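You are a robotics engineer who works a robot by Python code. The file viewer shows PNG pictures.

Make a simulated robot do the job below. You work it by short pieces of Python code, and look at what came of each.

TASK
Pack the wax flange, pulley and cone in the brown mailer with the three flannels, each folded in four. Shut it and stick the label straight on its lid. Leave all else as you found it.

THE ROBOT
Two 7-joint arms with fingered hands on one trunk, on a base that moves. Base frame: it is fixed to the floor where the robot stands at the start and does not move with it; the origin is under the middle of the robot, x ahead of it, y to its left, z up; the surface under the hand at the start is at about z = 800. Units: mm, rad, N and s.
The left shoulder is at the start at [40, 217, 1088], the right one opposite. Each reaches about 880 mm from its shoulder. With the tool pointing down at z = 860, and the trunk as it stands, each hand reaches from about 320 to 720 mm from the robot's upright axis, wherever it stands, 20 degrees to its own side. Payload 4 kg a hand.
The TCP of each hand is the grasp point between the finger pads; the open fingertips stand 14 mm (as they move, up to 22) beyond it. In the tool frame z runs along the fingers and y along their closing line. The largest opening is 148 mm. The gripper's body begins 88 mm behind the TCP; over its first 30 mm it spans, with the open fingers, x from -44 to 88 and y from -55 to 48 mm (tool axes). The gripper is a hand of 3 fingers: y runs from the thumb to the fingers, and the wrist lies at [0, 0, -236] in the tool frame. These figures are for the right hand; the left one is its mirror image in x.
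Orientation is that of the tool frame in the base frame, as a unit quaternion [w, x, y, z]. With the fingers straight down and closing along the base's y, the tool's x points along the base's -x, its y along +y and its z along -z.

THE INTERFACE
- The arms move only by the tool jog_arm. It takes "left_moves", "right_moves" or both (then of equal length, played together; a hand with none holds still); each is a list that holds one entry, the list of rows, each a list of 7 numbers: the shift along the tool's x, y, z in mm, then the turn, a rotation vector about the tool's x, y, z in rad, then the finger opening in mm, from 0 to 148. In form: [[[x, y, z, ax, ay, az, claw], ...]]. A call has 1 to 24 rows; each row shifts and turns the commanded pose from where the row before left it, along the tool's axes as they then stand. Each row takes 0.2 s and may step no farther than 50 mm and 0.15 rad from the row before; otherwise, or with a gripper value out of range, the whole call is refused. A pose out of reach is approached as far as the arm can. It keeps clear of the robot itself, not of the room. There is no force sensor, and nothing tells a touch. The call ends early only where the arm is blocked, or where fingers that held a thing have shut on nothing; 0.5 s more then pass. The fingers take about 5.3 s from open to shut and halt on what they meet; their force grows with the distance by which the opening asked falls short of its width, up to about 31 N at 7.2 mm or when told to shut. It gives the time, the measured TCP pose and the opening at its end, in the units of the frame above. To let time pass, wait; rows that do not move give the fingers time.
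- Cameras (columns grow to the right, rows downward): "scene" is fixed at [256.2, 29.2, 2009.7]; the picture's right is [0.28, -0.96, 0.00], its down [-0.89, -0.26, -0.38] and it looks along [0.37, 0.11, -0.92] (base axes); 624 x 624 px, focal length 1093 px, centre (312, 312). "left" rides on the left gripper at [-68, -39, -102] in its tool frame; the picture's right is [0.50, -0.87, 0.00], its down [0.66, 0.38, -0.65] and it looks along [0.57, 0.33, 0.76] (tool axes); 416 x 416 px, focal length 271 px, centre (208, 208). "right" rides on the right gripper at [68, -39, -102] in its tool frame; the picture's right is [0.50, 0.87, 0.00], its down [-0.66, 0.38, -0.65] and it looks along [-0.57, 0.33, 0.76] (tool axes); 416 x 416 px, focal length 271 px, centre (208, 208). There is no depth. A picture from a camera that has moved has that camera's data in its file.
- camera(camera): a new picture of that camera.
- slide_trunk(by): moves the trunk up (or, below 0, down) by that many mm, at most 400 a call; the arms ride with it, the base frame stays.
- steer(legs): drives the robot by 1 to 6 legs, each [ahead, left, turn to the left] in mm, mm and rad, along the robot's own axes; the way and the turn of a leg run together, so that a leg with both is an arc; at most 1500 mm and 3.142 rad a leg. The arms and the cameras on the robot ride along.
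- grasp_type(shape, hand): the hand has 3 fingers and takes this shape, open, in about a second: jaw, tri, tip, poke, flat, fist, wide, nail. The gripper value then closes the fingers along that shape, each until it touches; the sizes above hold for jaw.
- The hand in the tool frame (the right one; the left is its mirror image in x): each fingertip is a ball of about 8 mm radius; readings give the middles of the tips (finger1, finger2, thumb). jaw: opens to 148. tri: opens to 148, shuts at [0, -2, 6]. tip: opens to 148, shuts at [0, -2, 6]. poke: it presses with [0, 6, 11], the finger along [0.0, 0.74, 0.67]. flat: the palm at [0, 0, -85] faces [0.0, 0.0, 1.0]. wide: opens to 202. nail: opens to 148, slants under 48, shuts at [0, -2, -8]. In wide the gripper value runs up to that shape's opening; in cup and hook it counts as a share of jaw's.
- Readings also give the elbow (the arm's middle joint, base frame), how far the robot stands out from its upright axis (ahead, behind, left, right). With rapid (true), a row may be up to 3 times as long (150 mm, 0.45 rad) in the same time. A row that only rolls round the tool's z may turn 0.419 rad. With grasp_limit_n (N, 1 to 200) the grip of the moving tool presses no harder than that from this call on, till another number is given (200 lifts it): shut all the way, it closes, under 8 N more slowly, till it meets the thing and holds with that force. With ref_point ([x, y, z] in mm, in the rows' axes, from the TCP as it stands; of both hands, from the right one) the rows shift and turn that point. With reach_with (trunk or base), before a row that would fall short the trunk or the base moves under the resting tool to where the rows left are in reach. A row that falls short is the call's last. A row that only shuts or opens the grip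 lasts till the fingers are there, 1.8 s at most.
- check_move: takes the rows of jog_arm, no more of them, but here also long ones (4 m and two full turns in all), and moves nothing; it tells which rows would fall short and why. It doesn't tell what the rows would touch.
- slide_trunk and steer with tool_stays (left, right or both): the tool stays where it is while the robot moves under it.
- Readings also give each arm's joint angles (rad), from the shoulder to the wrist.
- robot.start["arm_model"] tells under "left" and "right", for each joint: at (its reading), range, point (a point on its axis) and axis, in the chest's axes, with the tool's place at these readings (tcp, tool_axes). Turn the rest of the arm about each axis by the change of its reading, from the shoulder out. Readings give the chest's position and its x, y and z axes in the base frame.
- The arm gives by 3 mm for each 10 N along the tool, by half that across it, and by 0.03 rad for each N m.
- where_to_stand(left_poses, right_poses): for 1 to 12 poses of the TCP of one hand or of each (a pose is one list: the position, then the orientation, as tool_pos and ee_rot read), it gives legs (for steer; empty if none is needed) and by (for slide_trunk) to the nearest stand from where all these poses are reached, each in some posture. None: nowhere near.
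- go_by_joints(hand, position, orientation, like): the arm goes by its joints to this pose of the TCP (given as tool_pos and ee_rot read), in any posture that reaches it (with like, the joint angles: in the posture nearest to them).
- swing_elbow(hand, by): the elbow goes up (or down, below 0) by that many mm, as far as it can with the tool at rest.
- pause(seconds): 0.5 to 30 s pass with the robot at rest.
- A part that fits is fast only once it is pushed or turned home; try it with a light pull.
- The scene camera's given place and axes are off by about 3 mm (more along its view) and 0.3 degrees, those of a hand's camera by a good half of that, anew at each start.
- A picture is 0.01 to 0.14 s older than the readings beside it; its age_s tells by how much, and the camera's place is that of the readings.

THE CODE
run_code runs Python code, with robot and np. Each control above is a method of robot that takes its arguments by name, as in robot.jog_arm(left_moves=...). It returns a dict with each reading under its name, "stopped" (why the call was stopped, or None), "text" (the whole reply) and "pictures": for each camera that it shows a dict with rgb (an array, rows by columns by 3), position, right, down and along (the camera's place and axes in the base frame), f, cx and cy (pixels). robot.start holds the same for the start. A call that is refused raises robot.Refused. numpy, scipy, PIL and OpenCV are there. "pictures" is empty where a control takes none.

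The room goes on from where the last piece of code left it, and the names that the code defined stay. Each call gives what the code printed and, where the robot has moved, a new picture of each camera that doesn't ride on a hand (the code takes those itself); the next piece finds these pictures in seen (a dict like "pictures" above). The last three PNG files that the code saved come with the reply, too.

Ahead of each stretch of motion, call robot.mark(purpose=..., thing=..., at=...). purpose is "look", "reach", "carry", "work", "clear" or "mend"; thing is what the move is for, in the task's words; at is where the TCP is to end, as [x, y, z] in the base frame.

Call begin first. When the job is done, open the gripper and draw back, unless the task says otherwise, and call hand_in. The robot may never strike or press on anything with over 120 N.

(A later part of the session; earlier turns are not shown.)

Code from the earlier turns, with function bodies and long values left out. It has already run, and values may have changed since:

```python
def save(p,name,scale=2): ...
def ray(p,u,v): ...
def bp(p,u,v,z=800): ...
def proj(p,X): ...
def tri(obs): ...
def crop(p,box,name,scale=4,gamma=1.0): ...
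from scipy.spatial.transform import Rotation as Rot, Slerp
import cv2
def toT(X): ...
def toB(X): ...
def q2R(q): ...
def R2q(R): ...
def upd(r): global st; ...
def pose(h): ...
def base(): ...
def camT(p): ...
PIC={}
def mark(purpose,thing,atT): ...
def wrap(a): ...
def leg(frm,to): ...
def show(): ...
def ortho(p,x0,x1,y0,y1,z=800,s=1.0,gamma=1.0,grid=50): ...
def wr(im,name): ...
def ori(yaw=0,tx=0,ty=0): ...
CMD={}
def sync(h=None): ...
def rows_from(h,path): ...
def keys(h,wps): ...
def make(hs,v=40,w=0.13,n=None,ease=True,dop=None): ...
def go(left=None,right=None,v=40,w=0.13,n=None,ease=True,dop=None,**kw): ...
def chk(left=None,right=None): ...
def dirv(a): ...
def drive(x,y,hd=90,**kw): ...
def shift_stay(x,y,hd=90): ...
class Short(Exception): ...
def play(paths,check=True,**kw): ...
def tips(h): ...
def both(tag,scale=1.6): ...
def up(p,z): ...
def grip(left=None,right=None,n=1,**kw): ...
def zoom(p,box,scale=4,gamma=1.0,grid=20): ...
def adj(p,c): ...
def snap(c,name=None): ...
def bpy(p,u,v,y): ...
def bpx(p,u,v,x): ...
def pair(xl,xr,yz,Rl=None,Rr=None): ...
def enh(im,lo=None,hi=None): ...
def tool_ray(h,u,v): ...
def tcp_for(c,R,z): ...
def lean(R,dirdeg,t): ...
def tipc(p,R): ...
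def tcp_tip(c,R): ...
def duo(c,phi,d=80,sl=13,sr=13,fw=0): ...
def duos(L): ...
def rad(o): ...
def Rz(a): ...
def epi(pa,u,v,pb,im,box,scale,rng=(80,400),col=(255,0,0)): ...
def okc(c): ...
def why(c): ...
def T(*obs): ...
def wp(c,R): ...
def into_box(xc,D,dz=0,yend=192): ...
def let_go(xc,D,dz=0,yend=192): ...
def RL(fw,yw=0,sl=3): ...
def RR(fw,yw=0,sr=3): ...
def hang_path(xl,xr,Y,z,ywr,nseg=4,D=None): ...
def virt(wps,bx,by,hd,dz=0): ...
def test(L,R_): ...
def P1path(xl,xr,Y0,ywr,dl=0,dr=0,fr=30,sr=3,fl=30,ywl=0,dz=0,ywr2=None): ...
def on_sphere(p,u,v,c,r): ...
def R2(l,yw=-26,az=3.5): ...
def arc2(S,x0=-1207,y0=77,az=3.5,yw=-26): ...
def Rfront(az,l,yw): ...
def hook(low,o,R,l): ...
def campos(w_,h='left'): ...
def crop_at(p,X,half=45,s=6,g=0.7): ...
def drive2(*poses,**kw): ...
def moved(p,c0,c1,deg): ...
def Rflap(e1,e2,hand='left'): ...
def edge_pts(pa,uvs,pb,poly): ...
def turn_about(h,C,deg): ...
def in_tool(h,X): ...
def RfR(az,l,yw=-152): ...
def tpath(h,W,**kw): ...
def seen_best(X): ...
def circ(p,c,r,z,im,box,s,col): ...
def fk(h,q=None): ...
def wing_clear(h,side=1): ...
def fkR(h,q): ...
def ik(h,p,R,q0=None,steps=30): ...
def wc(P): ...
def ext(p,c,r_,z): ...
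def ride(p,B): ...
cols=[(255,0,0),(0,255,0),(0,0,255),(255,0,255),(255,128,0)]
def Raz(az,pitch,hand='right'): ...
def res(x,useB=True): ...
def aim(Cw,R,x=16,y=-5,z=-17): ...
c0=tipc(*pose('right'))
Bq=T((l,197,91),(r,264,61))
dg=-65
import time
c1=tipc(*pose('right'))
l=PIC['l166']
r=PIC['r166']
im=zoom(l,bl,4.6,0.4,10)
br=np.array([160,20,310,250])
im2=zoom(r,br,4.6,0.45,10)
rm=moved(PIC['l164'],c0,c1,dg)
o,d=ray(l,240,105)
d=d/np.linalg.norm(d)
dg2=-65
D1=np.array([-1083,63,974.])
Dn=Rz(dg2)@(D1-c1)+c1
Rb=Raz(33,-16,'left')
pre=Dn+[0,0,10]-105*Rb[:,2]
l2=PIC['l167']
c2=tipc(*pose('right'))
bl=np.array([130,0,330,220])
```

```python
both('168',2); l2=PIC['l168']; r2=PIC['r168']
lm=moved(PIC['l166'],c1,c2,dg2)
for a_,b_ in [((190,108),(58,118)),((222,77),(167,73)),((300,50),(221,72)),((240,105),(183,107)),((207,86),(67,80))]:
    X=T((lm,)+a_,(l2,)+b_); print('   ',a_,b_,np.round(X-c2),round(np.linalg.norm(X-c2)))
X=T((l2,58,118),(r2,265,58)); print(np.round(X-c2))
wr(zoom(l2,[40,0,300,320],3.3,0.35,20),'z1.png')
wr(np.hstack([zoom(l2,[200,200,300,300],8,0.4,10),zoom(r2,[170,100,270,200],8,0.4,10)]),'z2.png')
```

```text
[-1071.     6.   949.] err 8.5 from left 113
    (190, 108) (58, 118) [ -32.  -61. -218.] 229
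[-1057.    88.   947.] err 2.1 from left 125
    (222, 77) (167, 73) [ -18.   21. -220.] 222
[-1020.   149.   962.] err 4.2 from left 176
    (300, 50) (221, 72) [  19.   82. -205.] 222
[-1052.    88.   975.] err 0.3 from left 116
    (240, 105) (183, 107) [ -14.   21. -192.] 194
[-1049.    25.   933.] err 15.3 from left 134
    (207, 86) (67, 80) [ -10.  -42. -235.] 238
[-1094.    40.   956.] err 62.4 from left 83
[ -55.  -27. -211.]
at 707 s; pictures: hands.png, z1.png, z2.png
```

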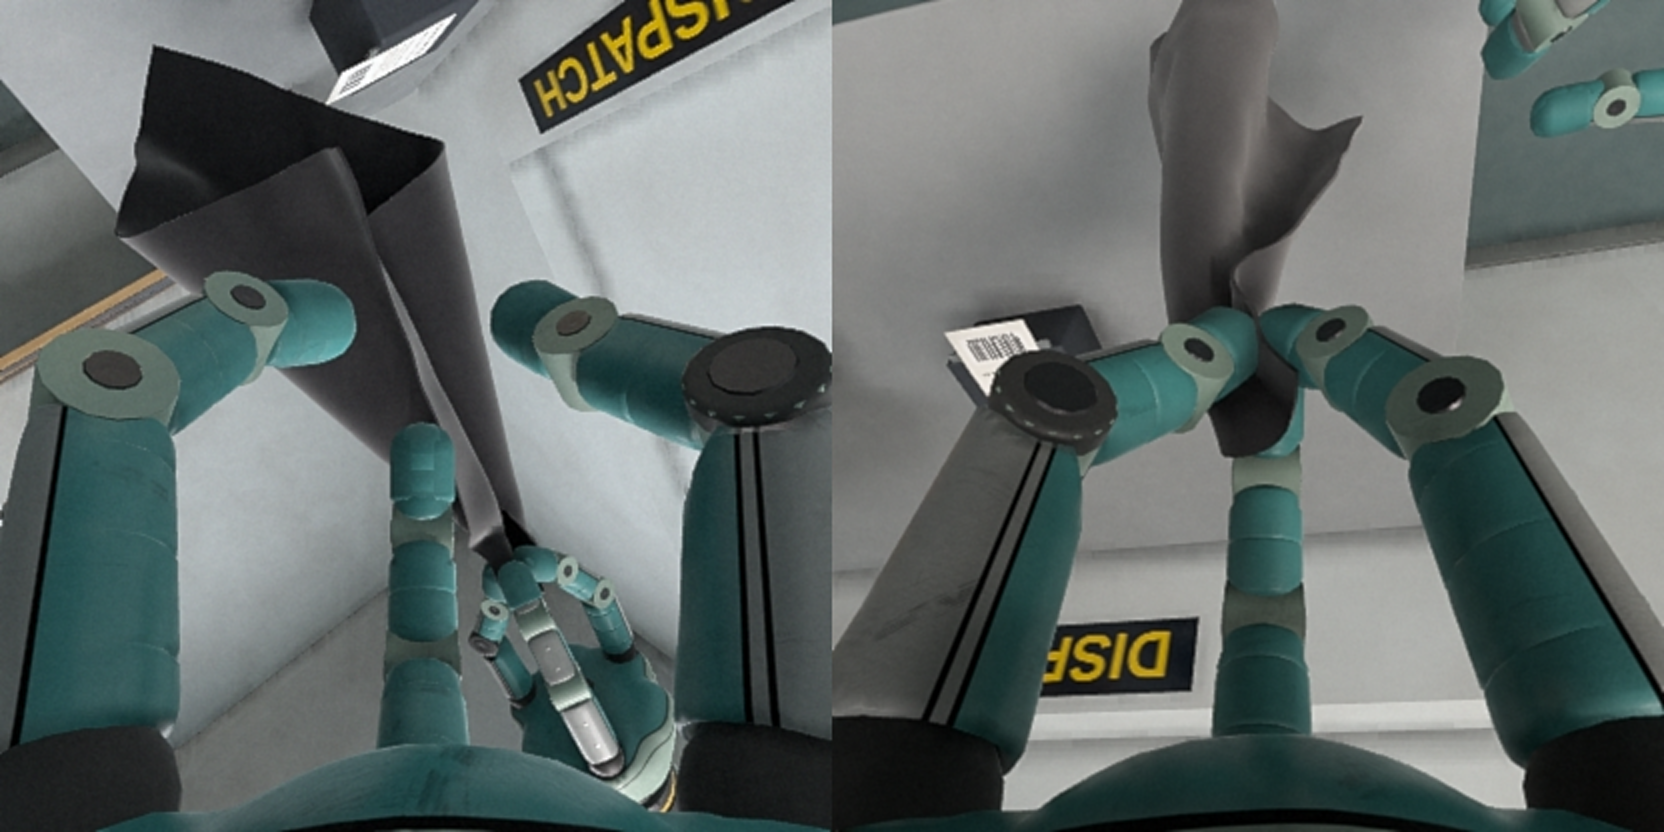

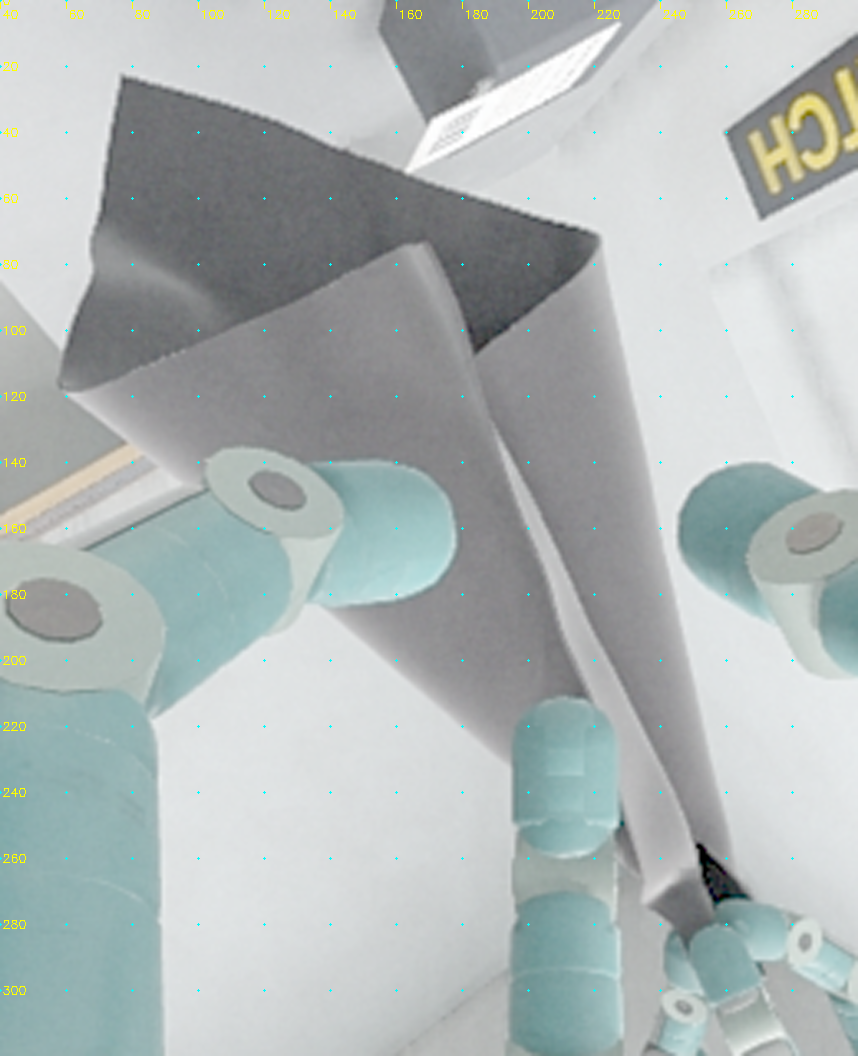

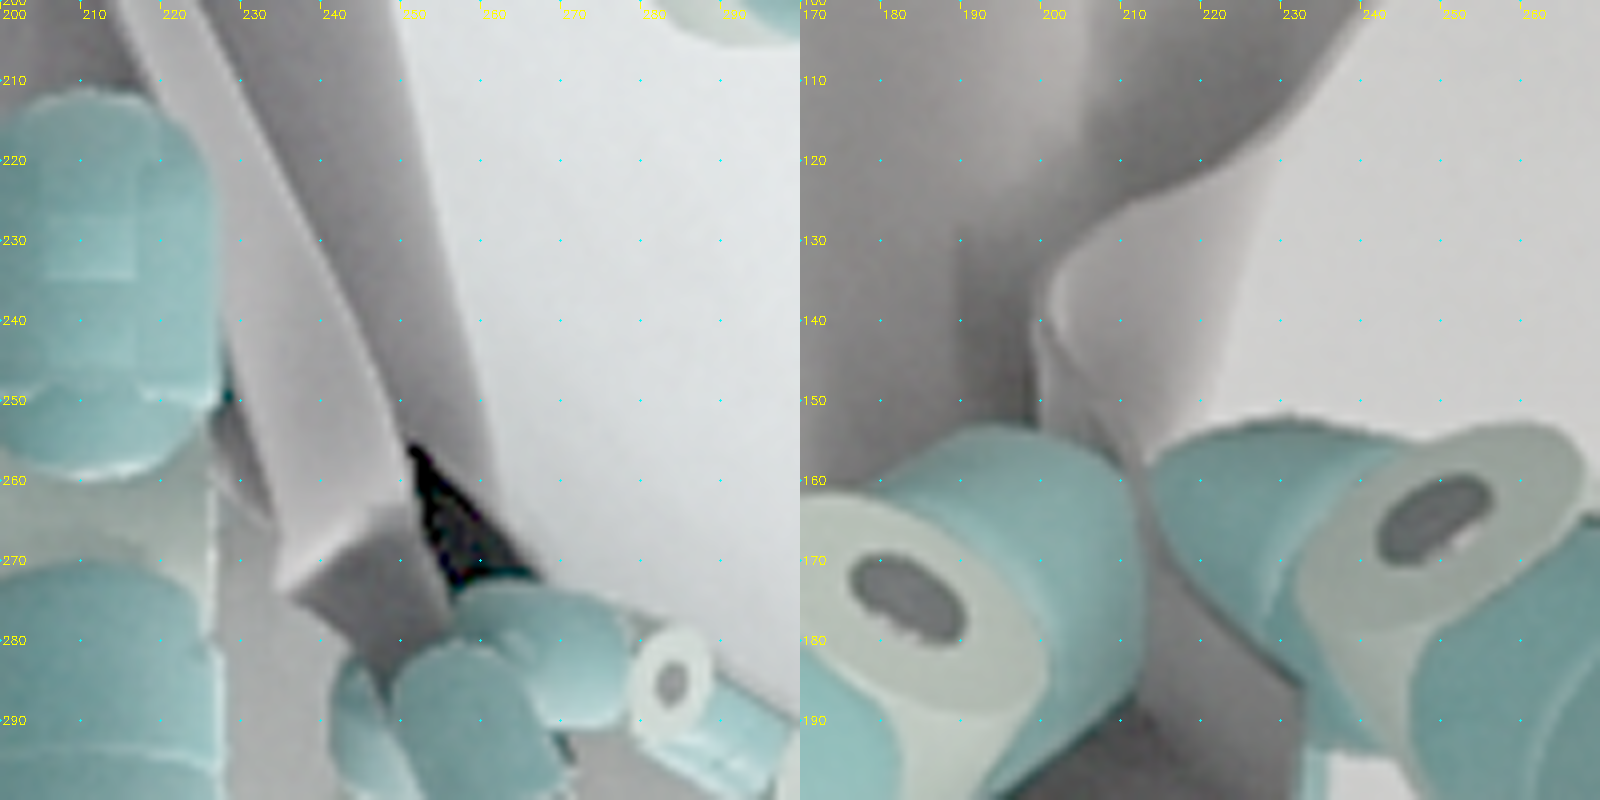

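```python
import scipy.sparse as sp, scipy.sparse.linalg as spl
class Cloth:
    def __init__(s,ell,N=19,L=230.,ks=4e5,kd=1e5):
        s.N=N; s.h=h=L/(N-1); I=np.arange(N*N).reshape(N,N); s.I=I
        E=[(I[:-1].ravel(),I[1:].ravel(),h,ks),(I[:,:-1].ravel(),I[:,1:].ravel(),h,ks),(I[:-1,:-1].ravel(),I[1:,1:].ravel(),h*2**.5,kd),(I[1:,:-1].ravel(),I[:-1,1:].ravel(),h*2**.5,kd)]
        s.a=np.concatenate([e[0] for e in E]); s.b=np.concatenate([e[1] for e in E]); s.L=np.concatenate([np.full(len(e[0]),e[2]) for e in E]); s.k=np.concatenate([np.full(len(e[0]),e[3]) for e in E])
        D1=sp.diags([-1,1],[0,1],(N-1,N)); D2=sp.diags([1,-2,1],[0,1,2],(N-2,N)); Id=sp.eye(N)
        K=sum(w_*(M.T@M) for w_,M in [(1,sp.kron(D2,Id)),(1,sp.kron(Id,D2)),(2,sp.kron(D1,D1))])*ell**3/h**2
        s.K=K.tocsr(); s.K3=sp.kron(K,sp.eye(3)).tocsr()
        w1=np.ones(N); w1[[0,-1]]=.5; s.m=np.outer(w1,w1).ravel()*h*h
        s.uv=np.stack(np.meshgrid(np.arange(N)*h,np.arange(N)*h,indexing='ij'),-1).reshape(-1,2)
        ii=np.array([3*s.a[:,None]+np.arange(3),3*s.b[:,None]+np.arange(3)]).transpose(1,0,2).reshape(-1,6)
        s.ri=np.repeat(ii,6,1).ravel(); s.ci=np.tile(ii,(1,6)).ravel()
    def en(s,x,fx,tg):
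        l=np.linalg.norm(x[s.a]-x[s.b],axis=1); return .5*np.sum(s.k*(l-s.L)**2)+.5*np.sum(x*(s.K@x))+s.m@x[:,2]+.5*2e6*np.sum((x[fx]-tg)**2)
    def solve(s,x,fx,tg,it=40,reg=0.3):
        n=len(x); dg=np.zeros((n,3)); dg[fx]=2e6; dg+=reg
        for _ in range(it):
            e=x[s.a]-x[s.b]; l=np.linalg.norm(e,axis=1); u=e/l[:,None]; f=(s.k*(l-s.L))[:,None]*u
            g=s.K@x; np.add.at(g,s.a,f); np.add.at(g,s.b,-f); g[:,2]+=s.m; g[fx]+=2e6*(x[fx]-tg)
            t=np.maximum(s.k*(1-s.L/l),0); uu=u[:,:,None]*u[:,None,:]; H=s.k[:,None,None]*uu+t[:,None,None]*(np.eye(3)-uu)
            Hb=np.block([[H,-H],[-H,H]])
            A=sp.csc_matrix((Hb.ravel(),(s.ri,s.ci)),shape=(3*n,3*n))+s.K3+sp.diags(dg.ravel())
            d=-spl.splu(A.tocsc(),permc_spec='MMD_AT_PLUS_A',diag_pivot_thresh=0,options=dict(SymmetricMode=True)).solve(g.ravel()).reshape(-1,3)
            E0=s.en(x,fx,tg); al=2.
            while al>1e-3 and s.en(x+al*d,fx,tg)>E0: al/=2
            x=x+al*d
            if np.abs(al*d).max()<0.02: break
        return x
def clampT(cl,R):
    fx=cl.I[1:3,1:3].ravel(); uv=cl.uv[fx]-18
    return fx,(-uv[:,:1]*R[:,0]+uv[:,1:]*R[:,2])   # u along -x (edge to D), v along z (edge to B)
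def cone0(cl,half=14):
    uv=cl.uv; r_=np.linalg.norm(uv,axis=1); a_=(np.arctan2(uv[:,0],uv[:,1])-np.pi/4)/np.sin(np.radians(half))
    sh,ch=np.sin(np.radians(half)),np.cos(np.radians(half))
    return np.stack([-r_*sh*np.sin(a_),r_*sh*np.cos(a_),-r_*ch+20],1)
def topview(cl,x,S=1.6):
    im=np.full((400,400,3),255,'uint8'); G=x.reshape(cl.N,cl.N,3)
    f=lambda P:np.stack([200+P[:,0]*S,200-P[:,1]*S],1).astype(np.int32)
    for P,c_ in [(G[:,0],(255,150,150)),(G[0,:],(150,150,255)),(G[-1,:],(255,0,0)),(G[:,-1],(0,0,255))]: cv2.polylines(im,[f(P)],False,c_,2)
    cv2.circle(im,tuple(int(v) for v in f(G[-1,:1])[0]),6,(255,0,0),-1); cv2.circle(im,tuple(int(v) for v in f(G[:1,-1])[0]),6,(0,0,255),-1); cv2.circle(im,(200,200),4,(0,0,0),-1)
    cv2.putText(im,'D z%.0f B z%.0f A z%.0f'%(G[-1,0,2],G[0,-1,2],G[-1,-1,2]),(5,390),cv2.FONT_HERSHEY_SIMPLEX,0.5,(0,0,0),1)
    return im
t0=time.time(); ims=[]; SOL={}
for ell in (18,24,30,36):
    cl=Cloth(ell); x=cl.solve(cone0(cl),*clampT(cl,ori(0)),it=150); SOL[ell]=(cl,x); im=topview(cl,x); cv2.putText(im,'ell %d'%ell,(5,20),cv2.FONT_HERSHEY_SIMPLEX,0.6,(0,0,0),1); ims.append(im); print(ell,round(time.time()-t0,1))
wr(np.hstack(ims),'z1.png')
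```

```text
18 1.7
24 3.5
30 4.8
36 5.8
at 707 s; pictures: z1.png
```

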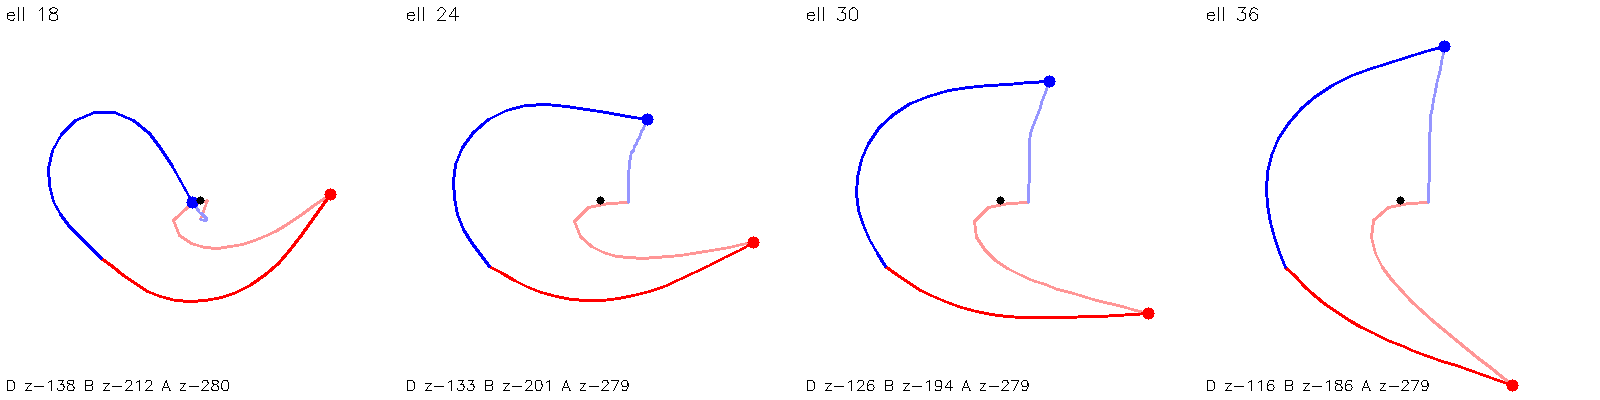

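```python
t0=time.time(); rows_=[]
for kd,ks in ((1e4,1e5),(1.5e3,3e4)):
    ims=[]
    for ell in (12,15,18,22):
        cl=Cloth(ell,ks=ks,kd=kd); x=cl.solve(cone0(cl,12),*clampT(cl,ori(0)),it=200,reg=0.1); SOL[(kd,ell)]=(cl,x); im=topview(cl,x); cv2.putText(im,'ell %d kd %g'%(ell,kd),(5,20),cv2.FONT_HERSHEY_SIMPLEX,0.6,(0,0,0),1); ims.append(im)
    rows_.append(np.hstack(ims))
wr(np.vstack(rows_),'z1.png'); print(time.time()-t0)
for nm,P in dict(lobeD=(19,82),junction=(-14,21),B=(-18,21),bulge=(-53,3),foldB=(-32,-61)).items(): print(nm,np.round(Rz(130)@np.r_[P,0]))
```

```text
14.983504295349121
lobeD [-75. -38.   0.]
junction [ -7. -24.   0.]
B [ -5. -27.   0.]
bulge [ 32. -43.   0.]
foldB [67. 15.  0.]
at 707 s; pictures: z1.png
```

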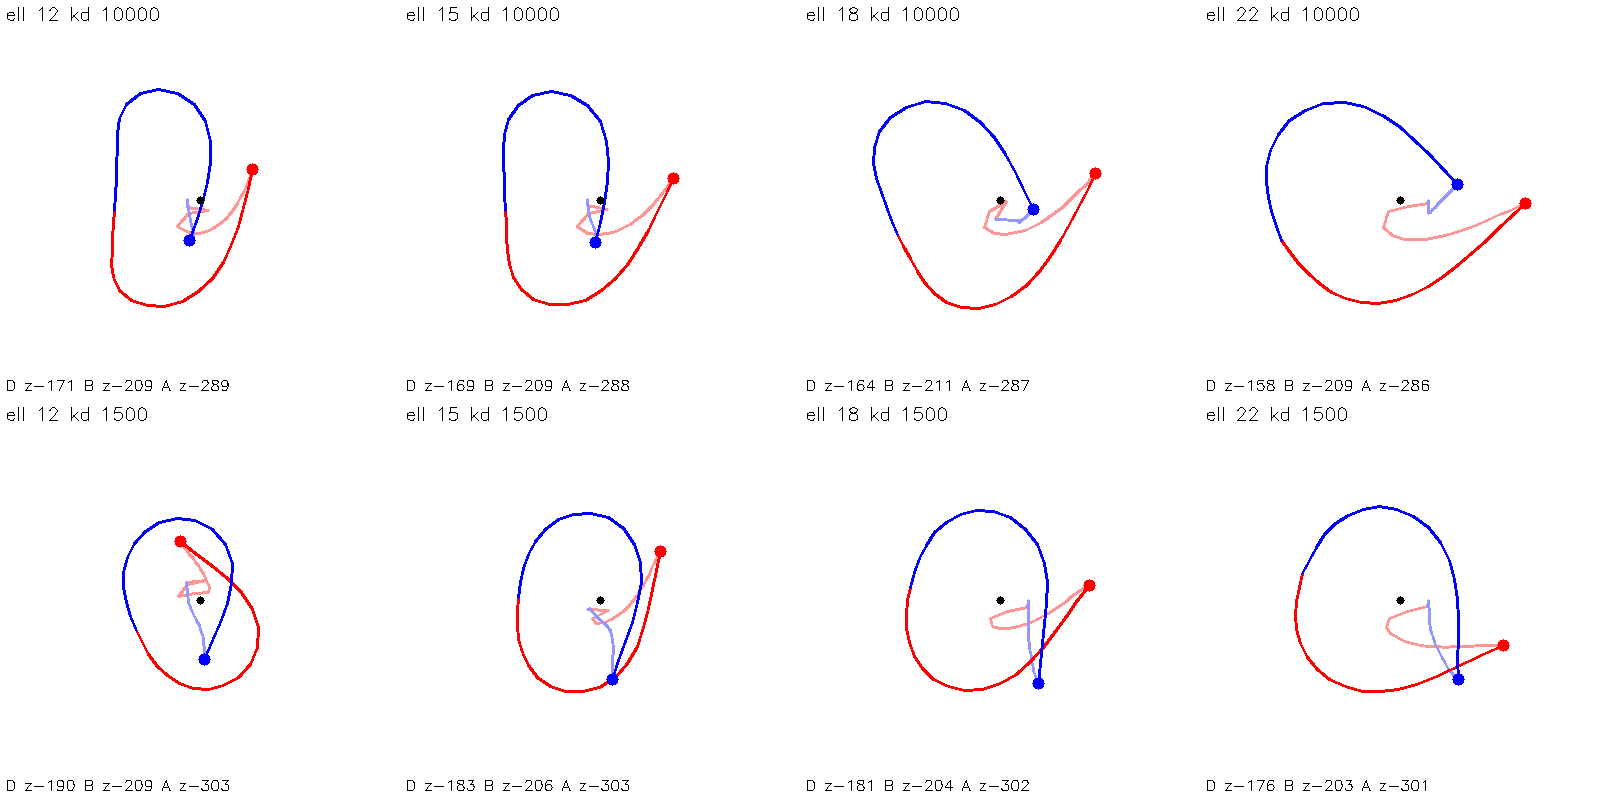

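```python
t0=time.time(); cl,x0=SOL[(1.5e3,18)]; rows_=[]
for dirr in (90,270,180,0):
    x=x0.copy(); ims=[]
    for a in (15,30,45,60,75,90):
        x=cl.solve(x,*clampT(cl,lean(ori(0),dirr,a)),it=60,reg=0.1)
        if a%30==0 or a==45:
            im=topview(cl,x); cv2.putText(im,'dir %d lean %d'%(dirr,a),(5,20),cv2.FONT_HERSHEY_SIMPLEX,0.6,(0,0,0),1); ims.append(im)
    rows_.append(np.hstack(ims))
wr(np.vstack(rows_),'z1.png'); print(time.time()-t0)
```

```text
14.4368257522583
at 707 s; pictures: z1.png
```

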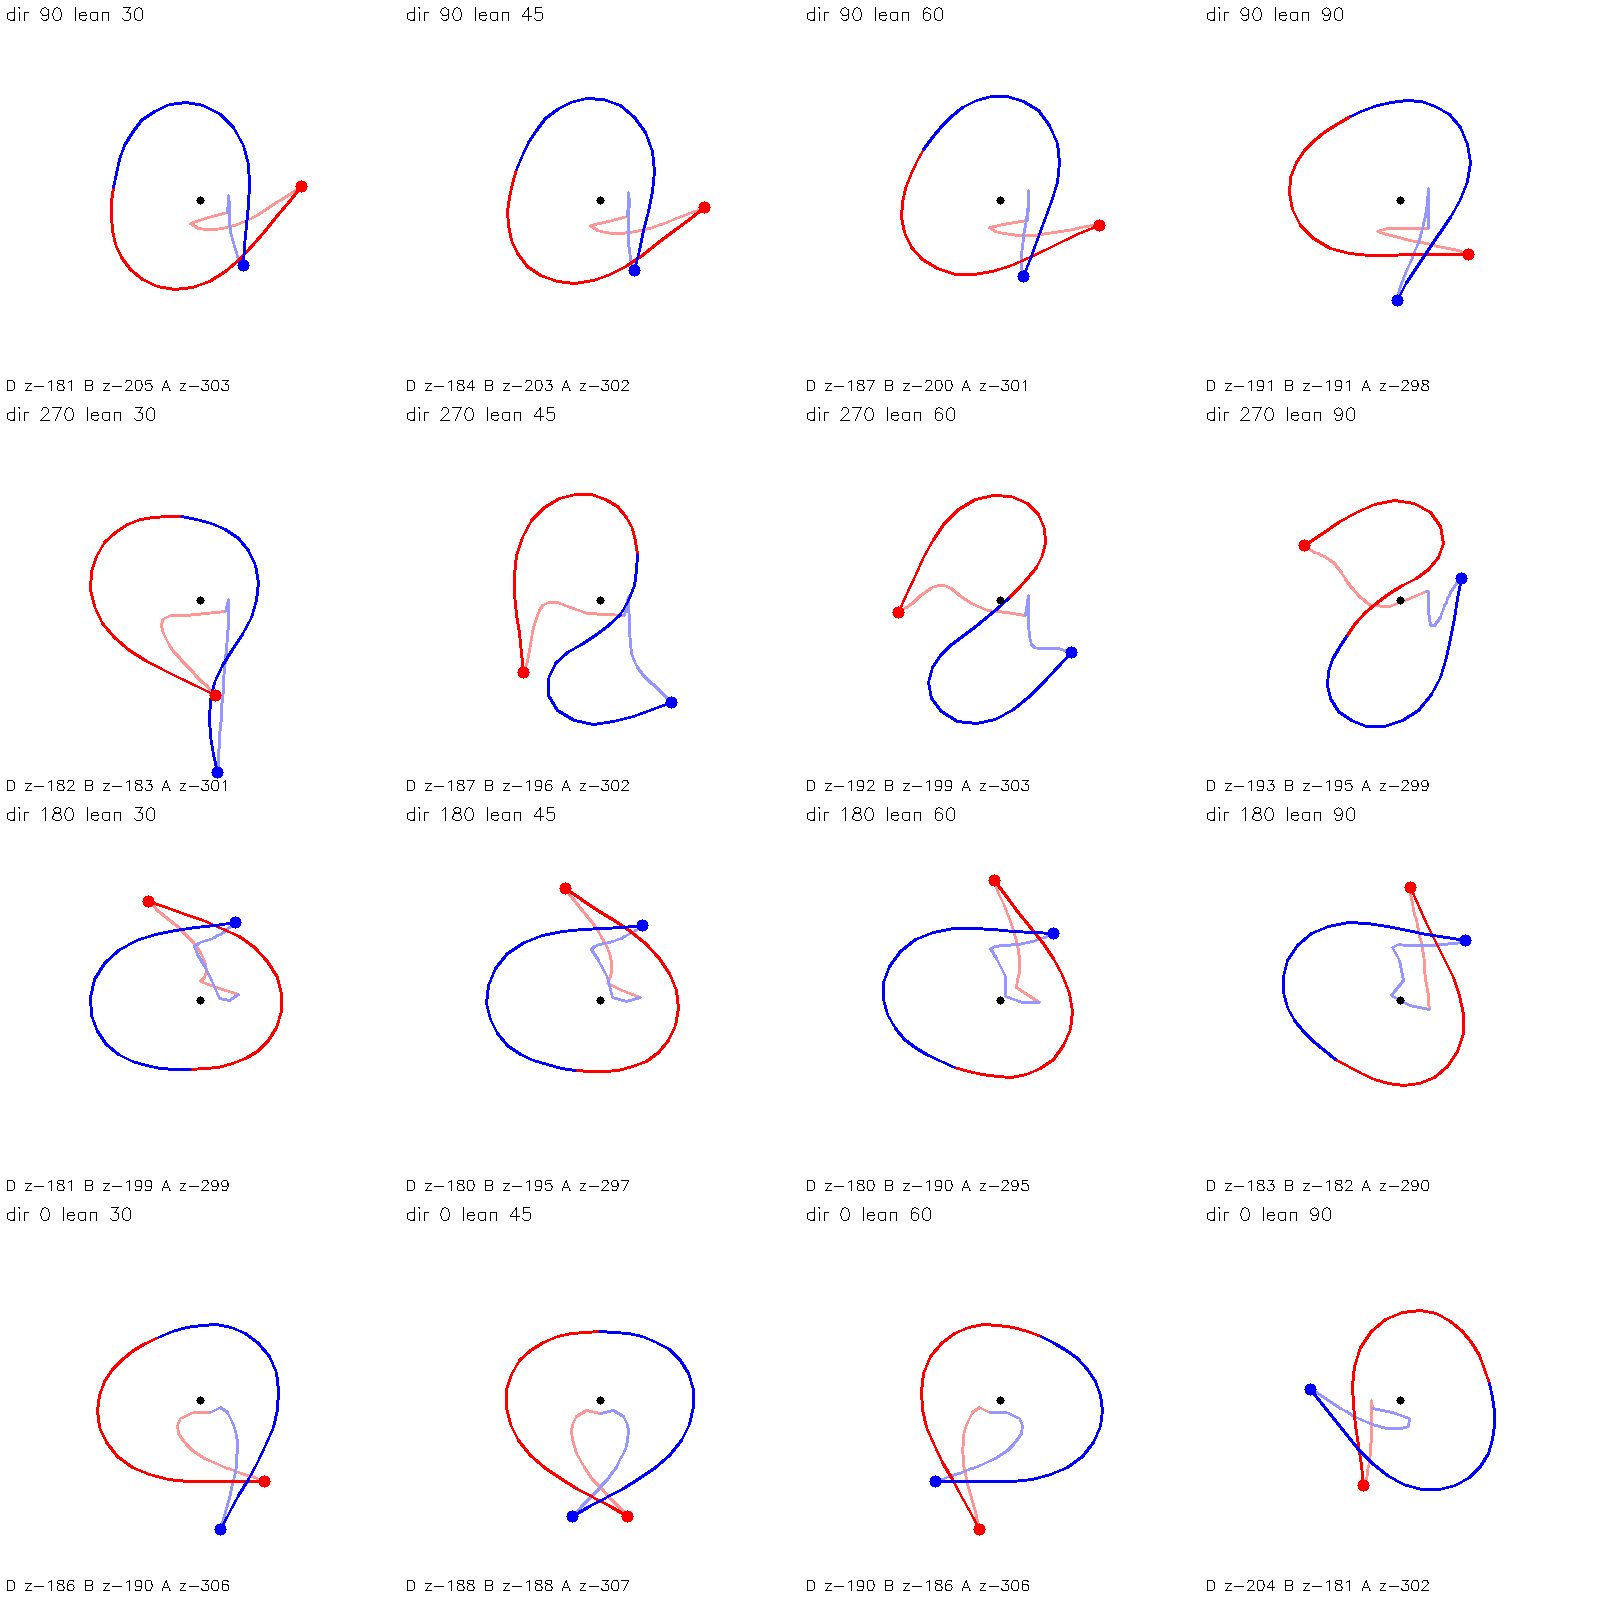

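```python
rows_=[]
for key in ((1.5e3,18),(1.5e3,15),(1e4,15)):
    cl,x=SOL[key]; x=x.copy(); ims=[]
    for i,a in enumerate((15,30,45,60,75,60,45,30,15,0)):
        x=cl.solve(x,*clampT(cl,lean(ori(0),270,a)),it=70,reg=0.1)
        if i in (3,4,6,7,9):
            im=topview(cl,x); cv2.putText(im,'%s lean %d'%(key,a),(5,20),cv2.FONT_HERSHEY_SIMPLEX,0.6,(0,0,0),1); ims.append(im)
    rows_.append(np.hstack(ims))
wr(cv2.resize(np.vstack(rows_),None,fx=.8,fy=.8,interpolation=cv2.INTER_AREA),'z1.png')
def Rh(yaw,l): return Rz(yaw)@lean(ori(0),270,l)
show()
for yw,l_,Y in [(-130,65,68),(-100,65,60),(-70,60,50),(-40,50,30),(-40,35,50),(-20,35,40)]:
    print(yw,l_,Y,test(None,[wp((-1038,68,1168),Rh(-130,30))+(0,),wp((-1038,68,1168),Rh(-125,60))+(0,),wp((-1038,Y,1168),Rh((yw-125)/2,l_))+(0,),wp((-1038,Y,1168),Rh(yw,l_))+(0,)]))
```

```text
t 706.5 base [-1058.  -421.] 89.9 chest z 1305.6
left [-1153.5    46.3  1014.5] y [ 0.55 -0.84  0.  ] z [ 0.81  0.53 -0.27] open 39.4 jaw q [0.091, -0.014, 0.272, 2.101, 1.705, -1.815, -1.909] elb [-1274.  -316.   945.]
right [-1040.5    68.1  1173.6] y [-0.77  0.64 -0.01] z [ 0.04  0.04 -1.  ] open 0.0 jaw q [2.307, 0.026, -2.332, 1.604, -1.098, 1.215, 2.974] elb [-849.  -96. 1536.]
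-130 65 68 (False, [('right', 'row 1, 2, 3, 4 (row 1: joint 3, 7 at its end (1 is at the shoulder); s')])
-100 65 60 (False, [('right', 'row 1, 2, 3 (row 1: joint 3, 7 at its end (1 is at the shoulder); shor')])
-70 60 50 (False, [('right', 'row 1, 2, 3 (row 1: joint 3, 7 at its end (1 is at the shoulder); shor')])
-40 50 30 (False, [('right', 'row 1, 2, 3 (row 1: joint 3, 7 at its end (1 is at the shoulder); shor')])
-40 35 50 (False, [('right', 'row 1, 2, 3 (row 1: joint 3, 7 at its end (1 is at the shoulder); shor')])
-20 35 40 (False, [('right', 'row 1, 2, 3 (row 1: joint 3, 7 at its end (1 is at the shoulder); shor')])
at 707 s; pictures: scene, z1.png
```

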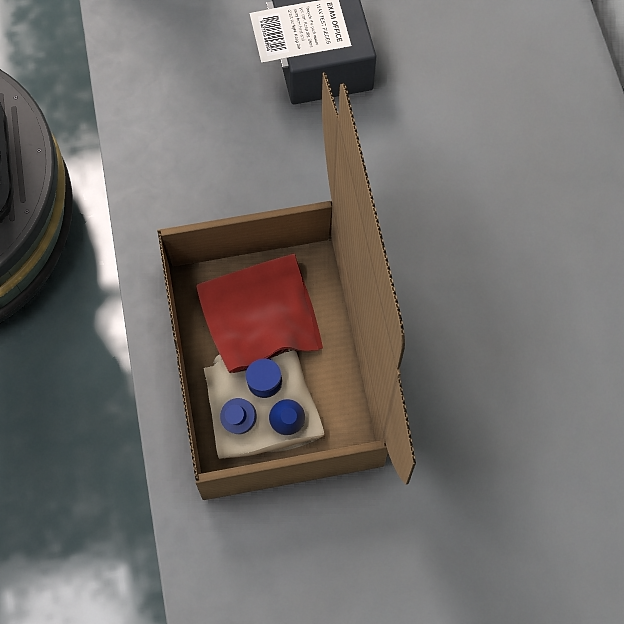

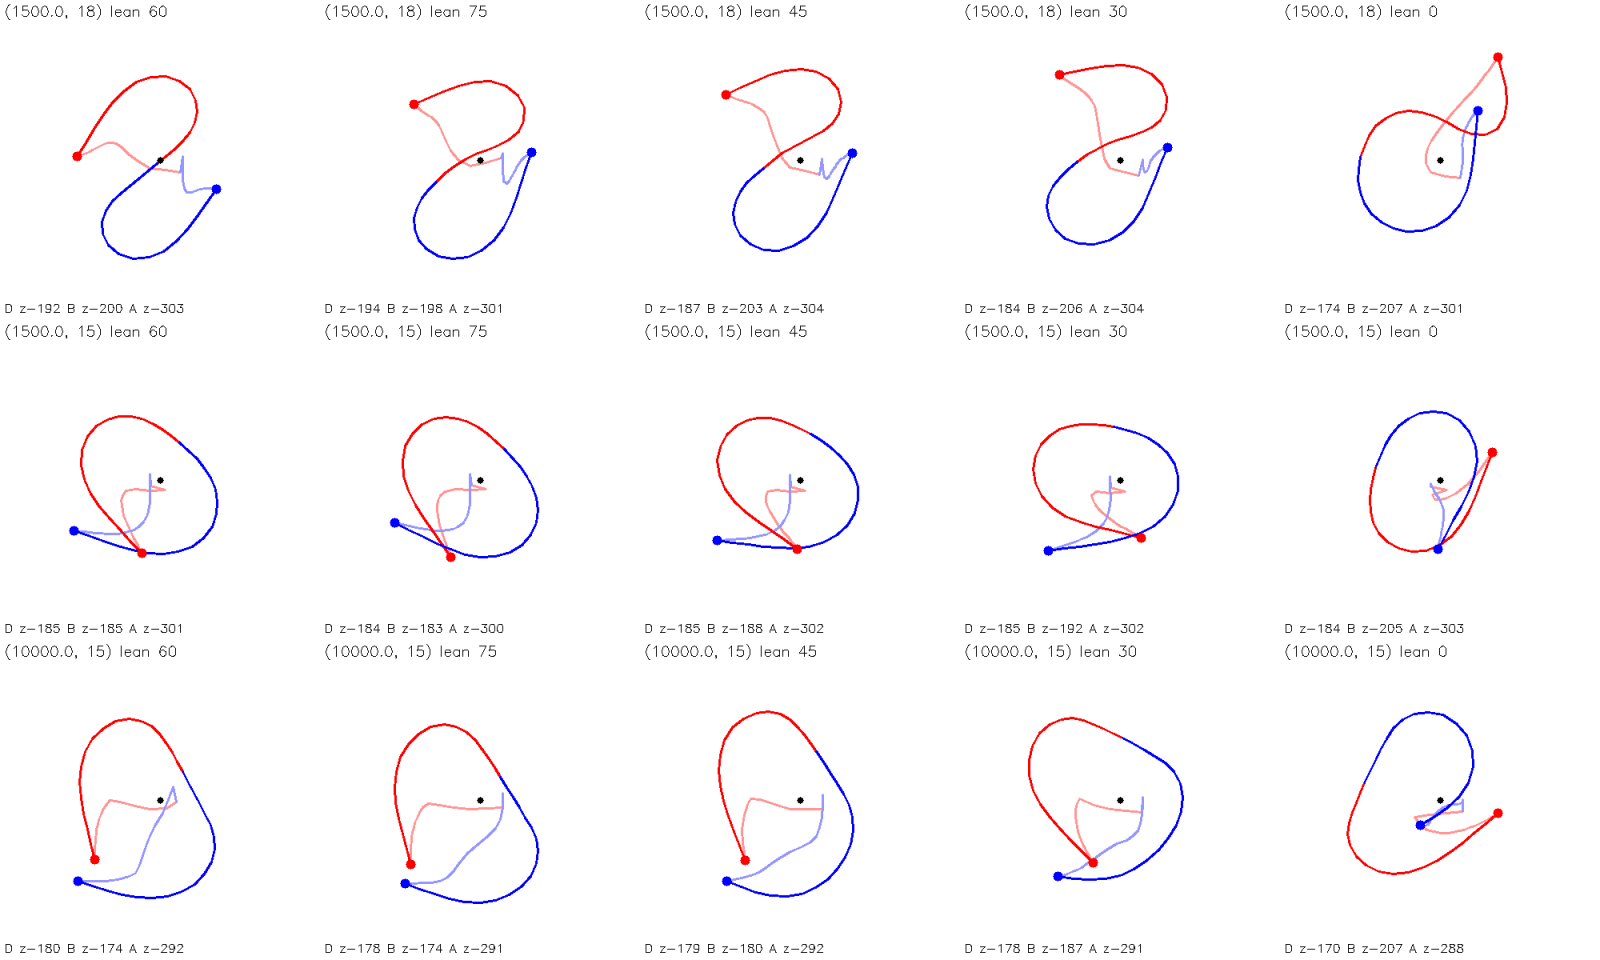

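```python
for yw,l_,Y in [(-90,70,68),(-75,70,68),(-60,70,60),(-45,70,40),(-30,65,20)]:
    W=[wp((-1038,68,1168),Rh(-108,12))+(0,),wp((-1038,(68+Y)/2,1168),Rh((yw-108)/2,42))+(0,),wp((-1038,Y,1168),Rh(yw,l_))+(0,)]
    print(yw,l_,Y,tpath('right',W))
```

```text
-90 70 68 (True, 12, [])
-75 70 68 (True, 13, [])
-60 70 60 (True, 14, [])
-45 70 40 (True, 15, [])
-30 65 20 (True, 17, [])
at 707 s; pictures: scene
```

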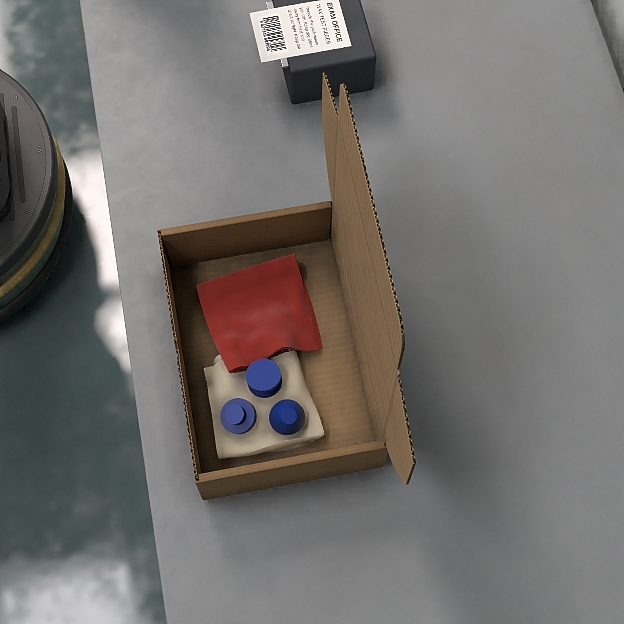

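```python
mark('work','grey flannel',(-1035,58,1170))
W=[wp((-1038,68,1168),Rh(-108,12))+(0,),wp((-1038,64,1168),Rh(-82,42))+(0,),wp((-1038,58,1168),Rh(-58,68))+(0,)]
pl=tipc(*CMD['left']); Rl=Raz(18,-18,'left'); e=np.array([-1200,20,1015.])
Wl=[wp(pl+(e-pl)*f,Slerp([0,1],Rot.from_matrix([CMD['left'][1],Rl]))([f]).as_matrix()[0])+(38,) for f in (0.55,0.85,1)]
go(left=Wl,right=W,v=20,w=0.11)
time.sleep(2.5)
both('169',2); c3=tipc(*pose('right'))
```

```text
left at [-1206.8    15.2  1017. ] err [-1.9 -1.1  0.1] rot err [0.002, -0.002, 0.002] open 39.4
right at [-1035.3    60.7  1172.3] err [-1.4  0.2  0.2] rot err [0.003, 0.003, -0.002] open 0.0
at 714 s; pictures: scene, hands.png
```

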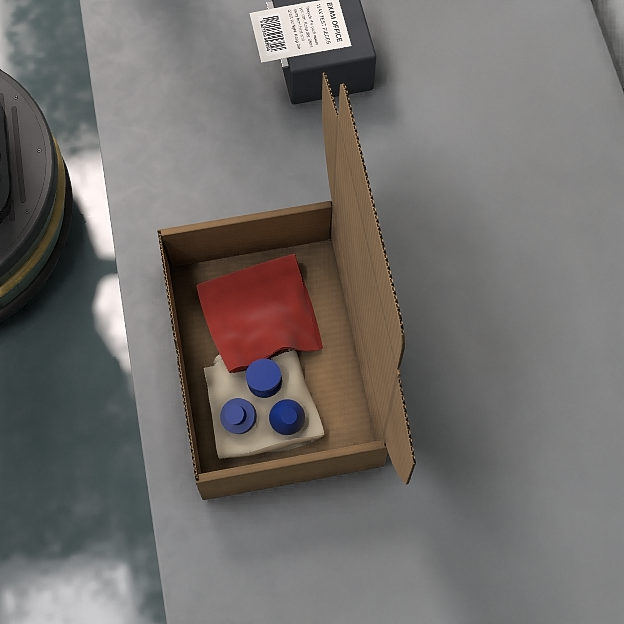

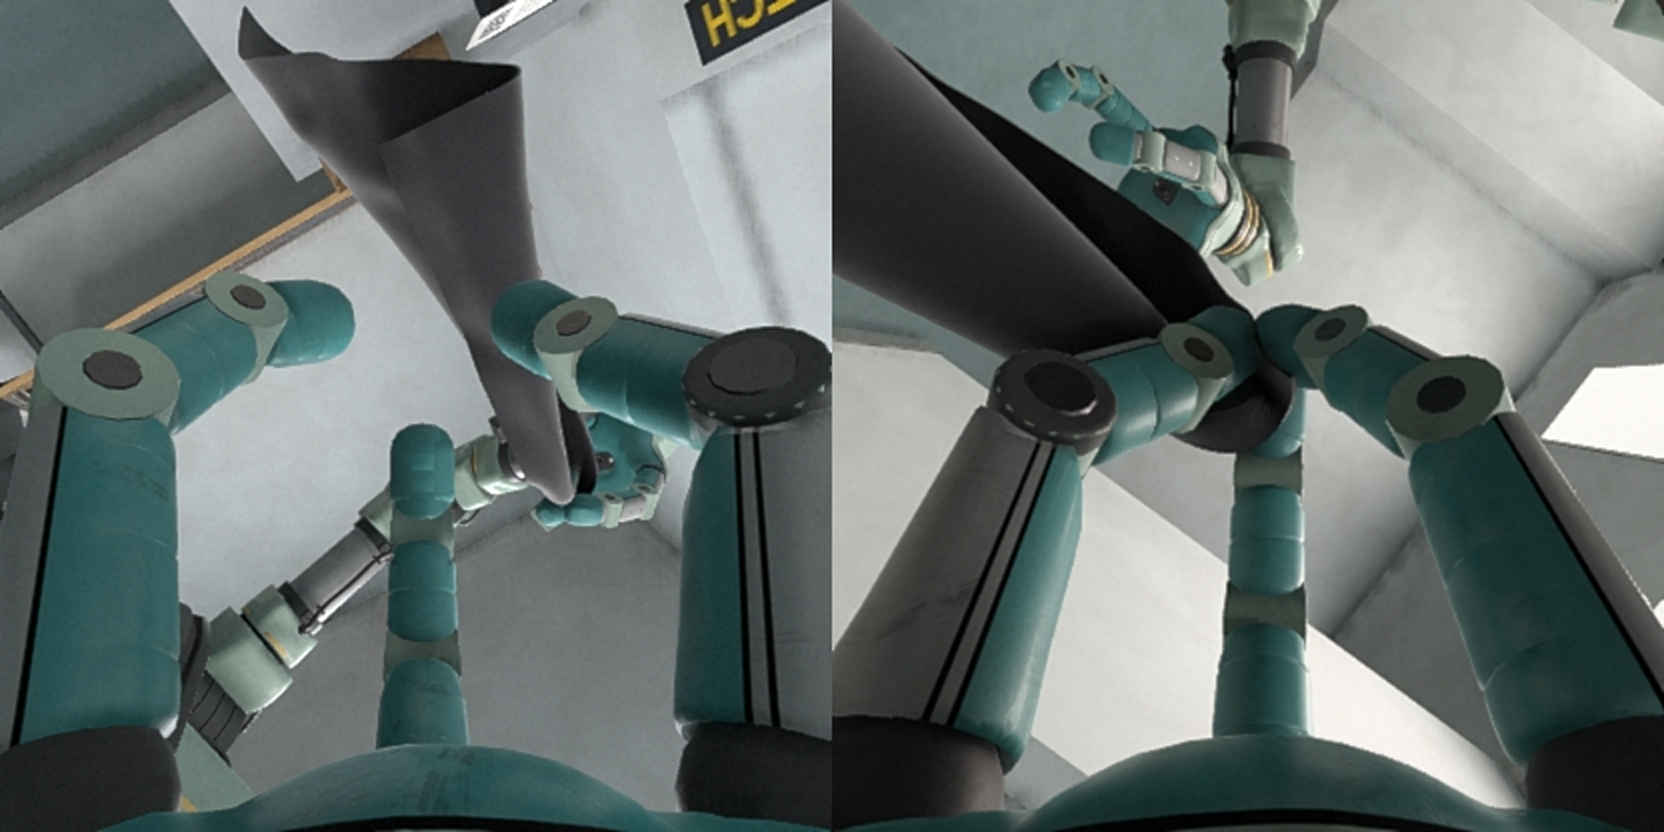

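```python
both('170',2); l=PIC['l170']; r=PIC['r170']
wr(zoom(l,[100,0,330,280],4,0.4,10),'z1.png')
print(c3)
for uv in [(190,73),(260,33),(123,3),(120,27)]:
    o,d=ray(l,*uv); d=d/np.linalg.norm(d); print(uv,[(t,np.round(o+d*t-c3).astype(int).tolist(),round(np.linalg.norm(o+d*t-c3))) for t in (180,210,240,270,300)])
```

```text
[-1039.43    58.19  1168.2 ]
(190, 73) [(180, [-114, -20, -207], 237), (210, [-85, -16, -210], 227), (240, [-55, -11, -214], 221), (270, [-26, -7, -218], 219), (300, [4, -3, -221], 221)]
(260, 33) [(180, [-125, 23, -205], 241), (210, [-97, 34, -208], 232), (240, [-70, 45, -212], 227), (270, [-42, 56, -215], 226), (300, [-15, 68, -218], 229)]
(123, 3) [(180, [-123, -35, -250], 281), (210, [-95, -34, -261], 280), (240, [-68, -32, -271], 282), (270, [-40, -31, -282], 287), (300, [-12, -29, -293], 295)]
(120, 27) [(180, [-121, -43, -242], 274), (210, [-92, -42, -252], 272), (240, [-64, -42, -262], 273), (270, [-35, -42, -271], 277), (300, [-7, -42, -281], 284)]
at 717 s; pictures: hands.png, z1.png
```

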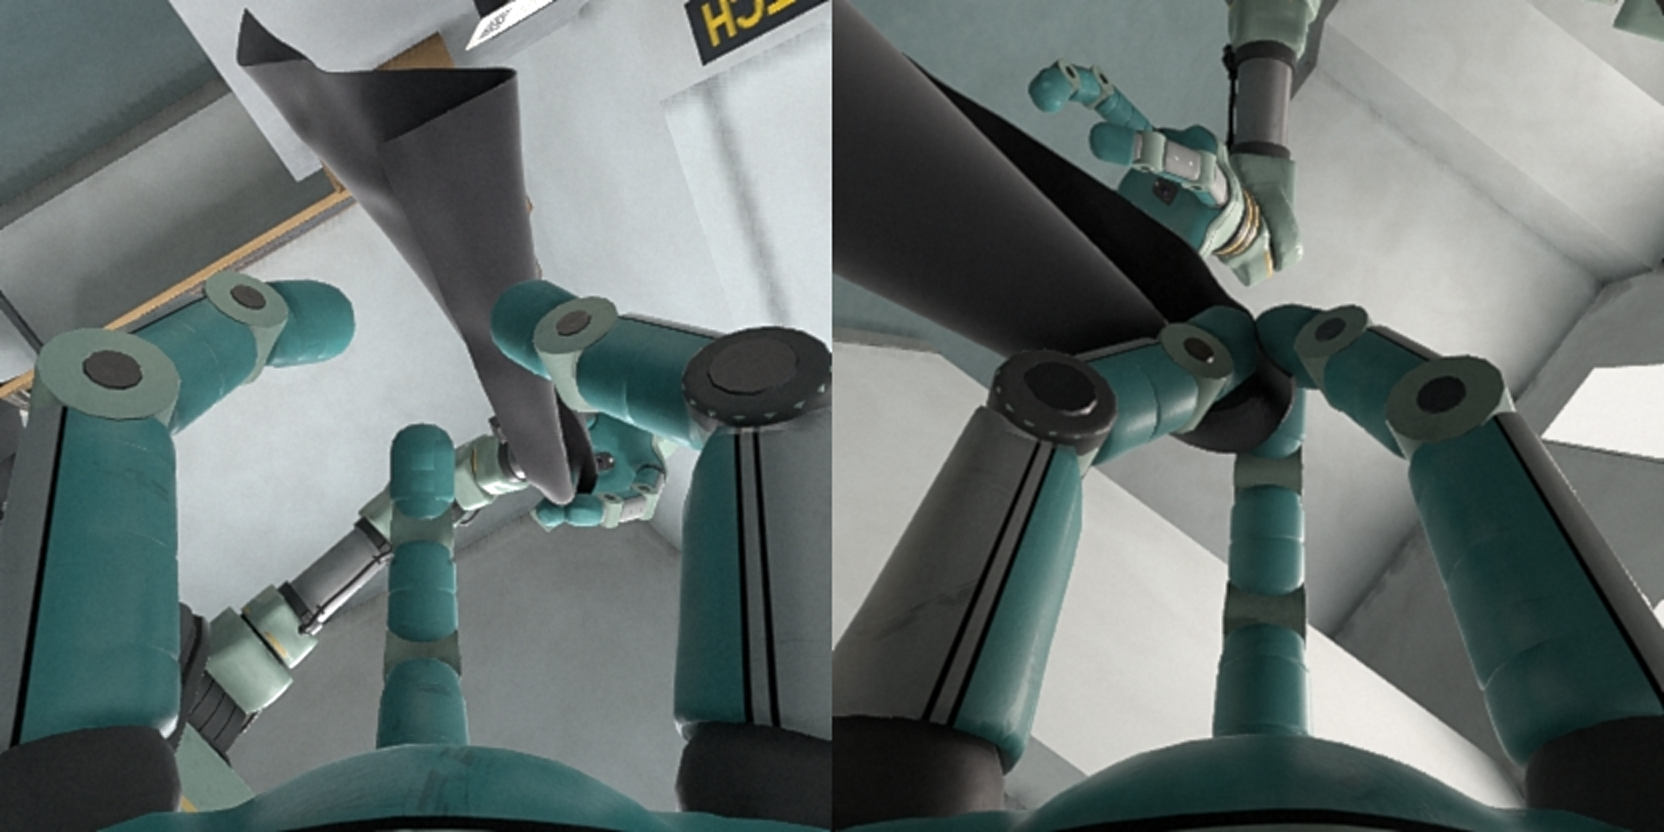

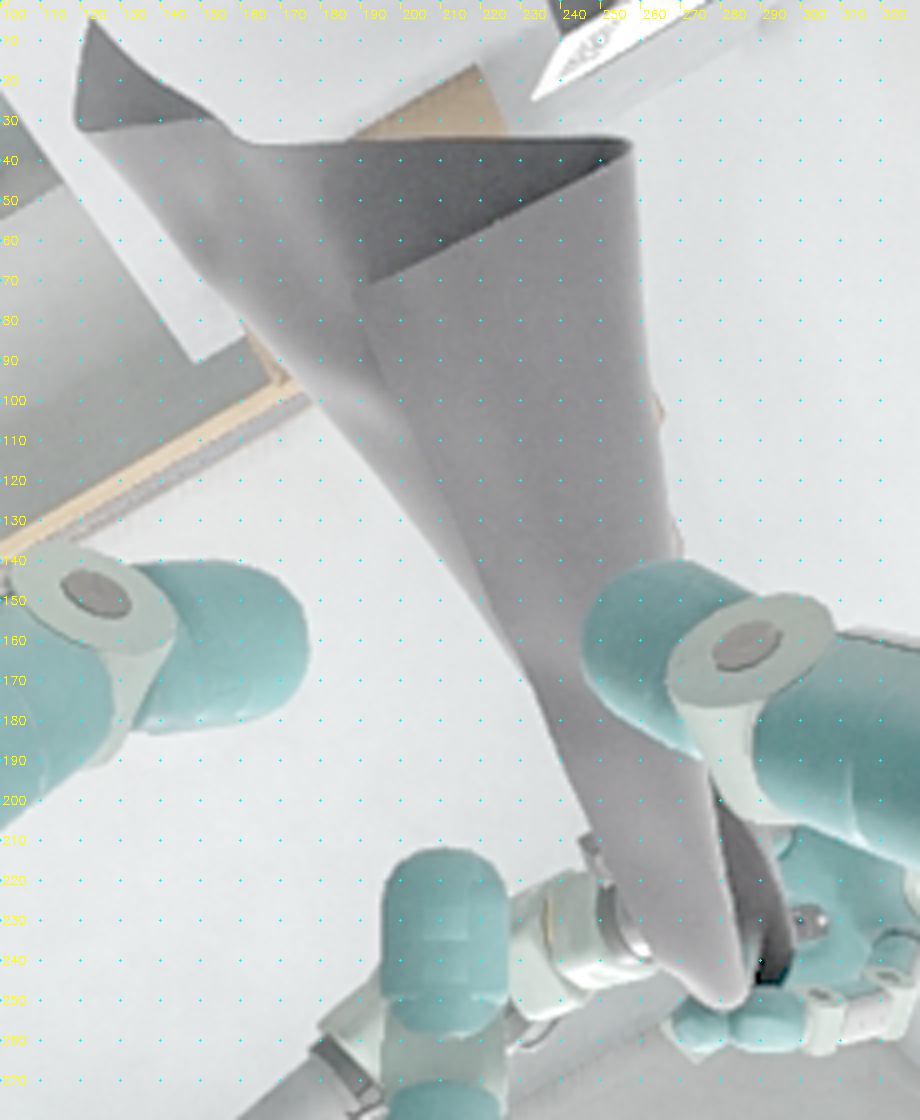

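```python
show()
B3=c3+np.array([-45,-10,-214.])
for dg3 in (-45,-55,-65):
    Wr=[turn_about('right',c3,dg3/2)+(0,),turn_about('right',c3,dg3)+(0,)]
    later=[wp((-1020,50,1110),Rh(-95,50))+(0,),wp((-1008,45,1070),Rh(-90,35))+(0,),wp((-1008,128,960),lean(Rh(-90,30),90,10))+(0,)]
    print(dg3,tpath('right',Wr),test(None,Wr+later))
```

```text
t 711.1 base [-1058.  -421.] 89.9 chest z 1305.3
left [-1206.8    15.2  1017. ] y [ 0.31 -0.95 -0.  ] z [ 0.9   0.3  -0.31] open 39.4 jaw q [0.126, 0.284, 0.248, 1.97, 2.121, -1.93, -1.915] elb [-1381.  -305.   964.]
right [-1035.3    60.7  1172.3] y [-0.32 -0.2   0.93] z [-0.79 -0.49 -0.37] open 0.0 jaw q [1.56, 0.52, -1.698, 1.288, -0.806, 1.587, 1.049] elb [-681.  -50. 1299.]
-45 (True, 7, []) (True, [])
-55 (True, 8, []) (True, [])
-65 (True, 9, []) (True, [])
at 717 s; pictures: scene
```

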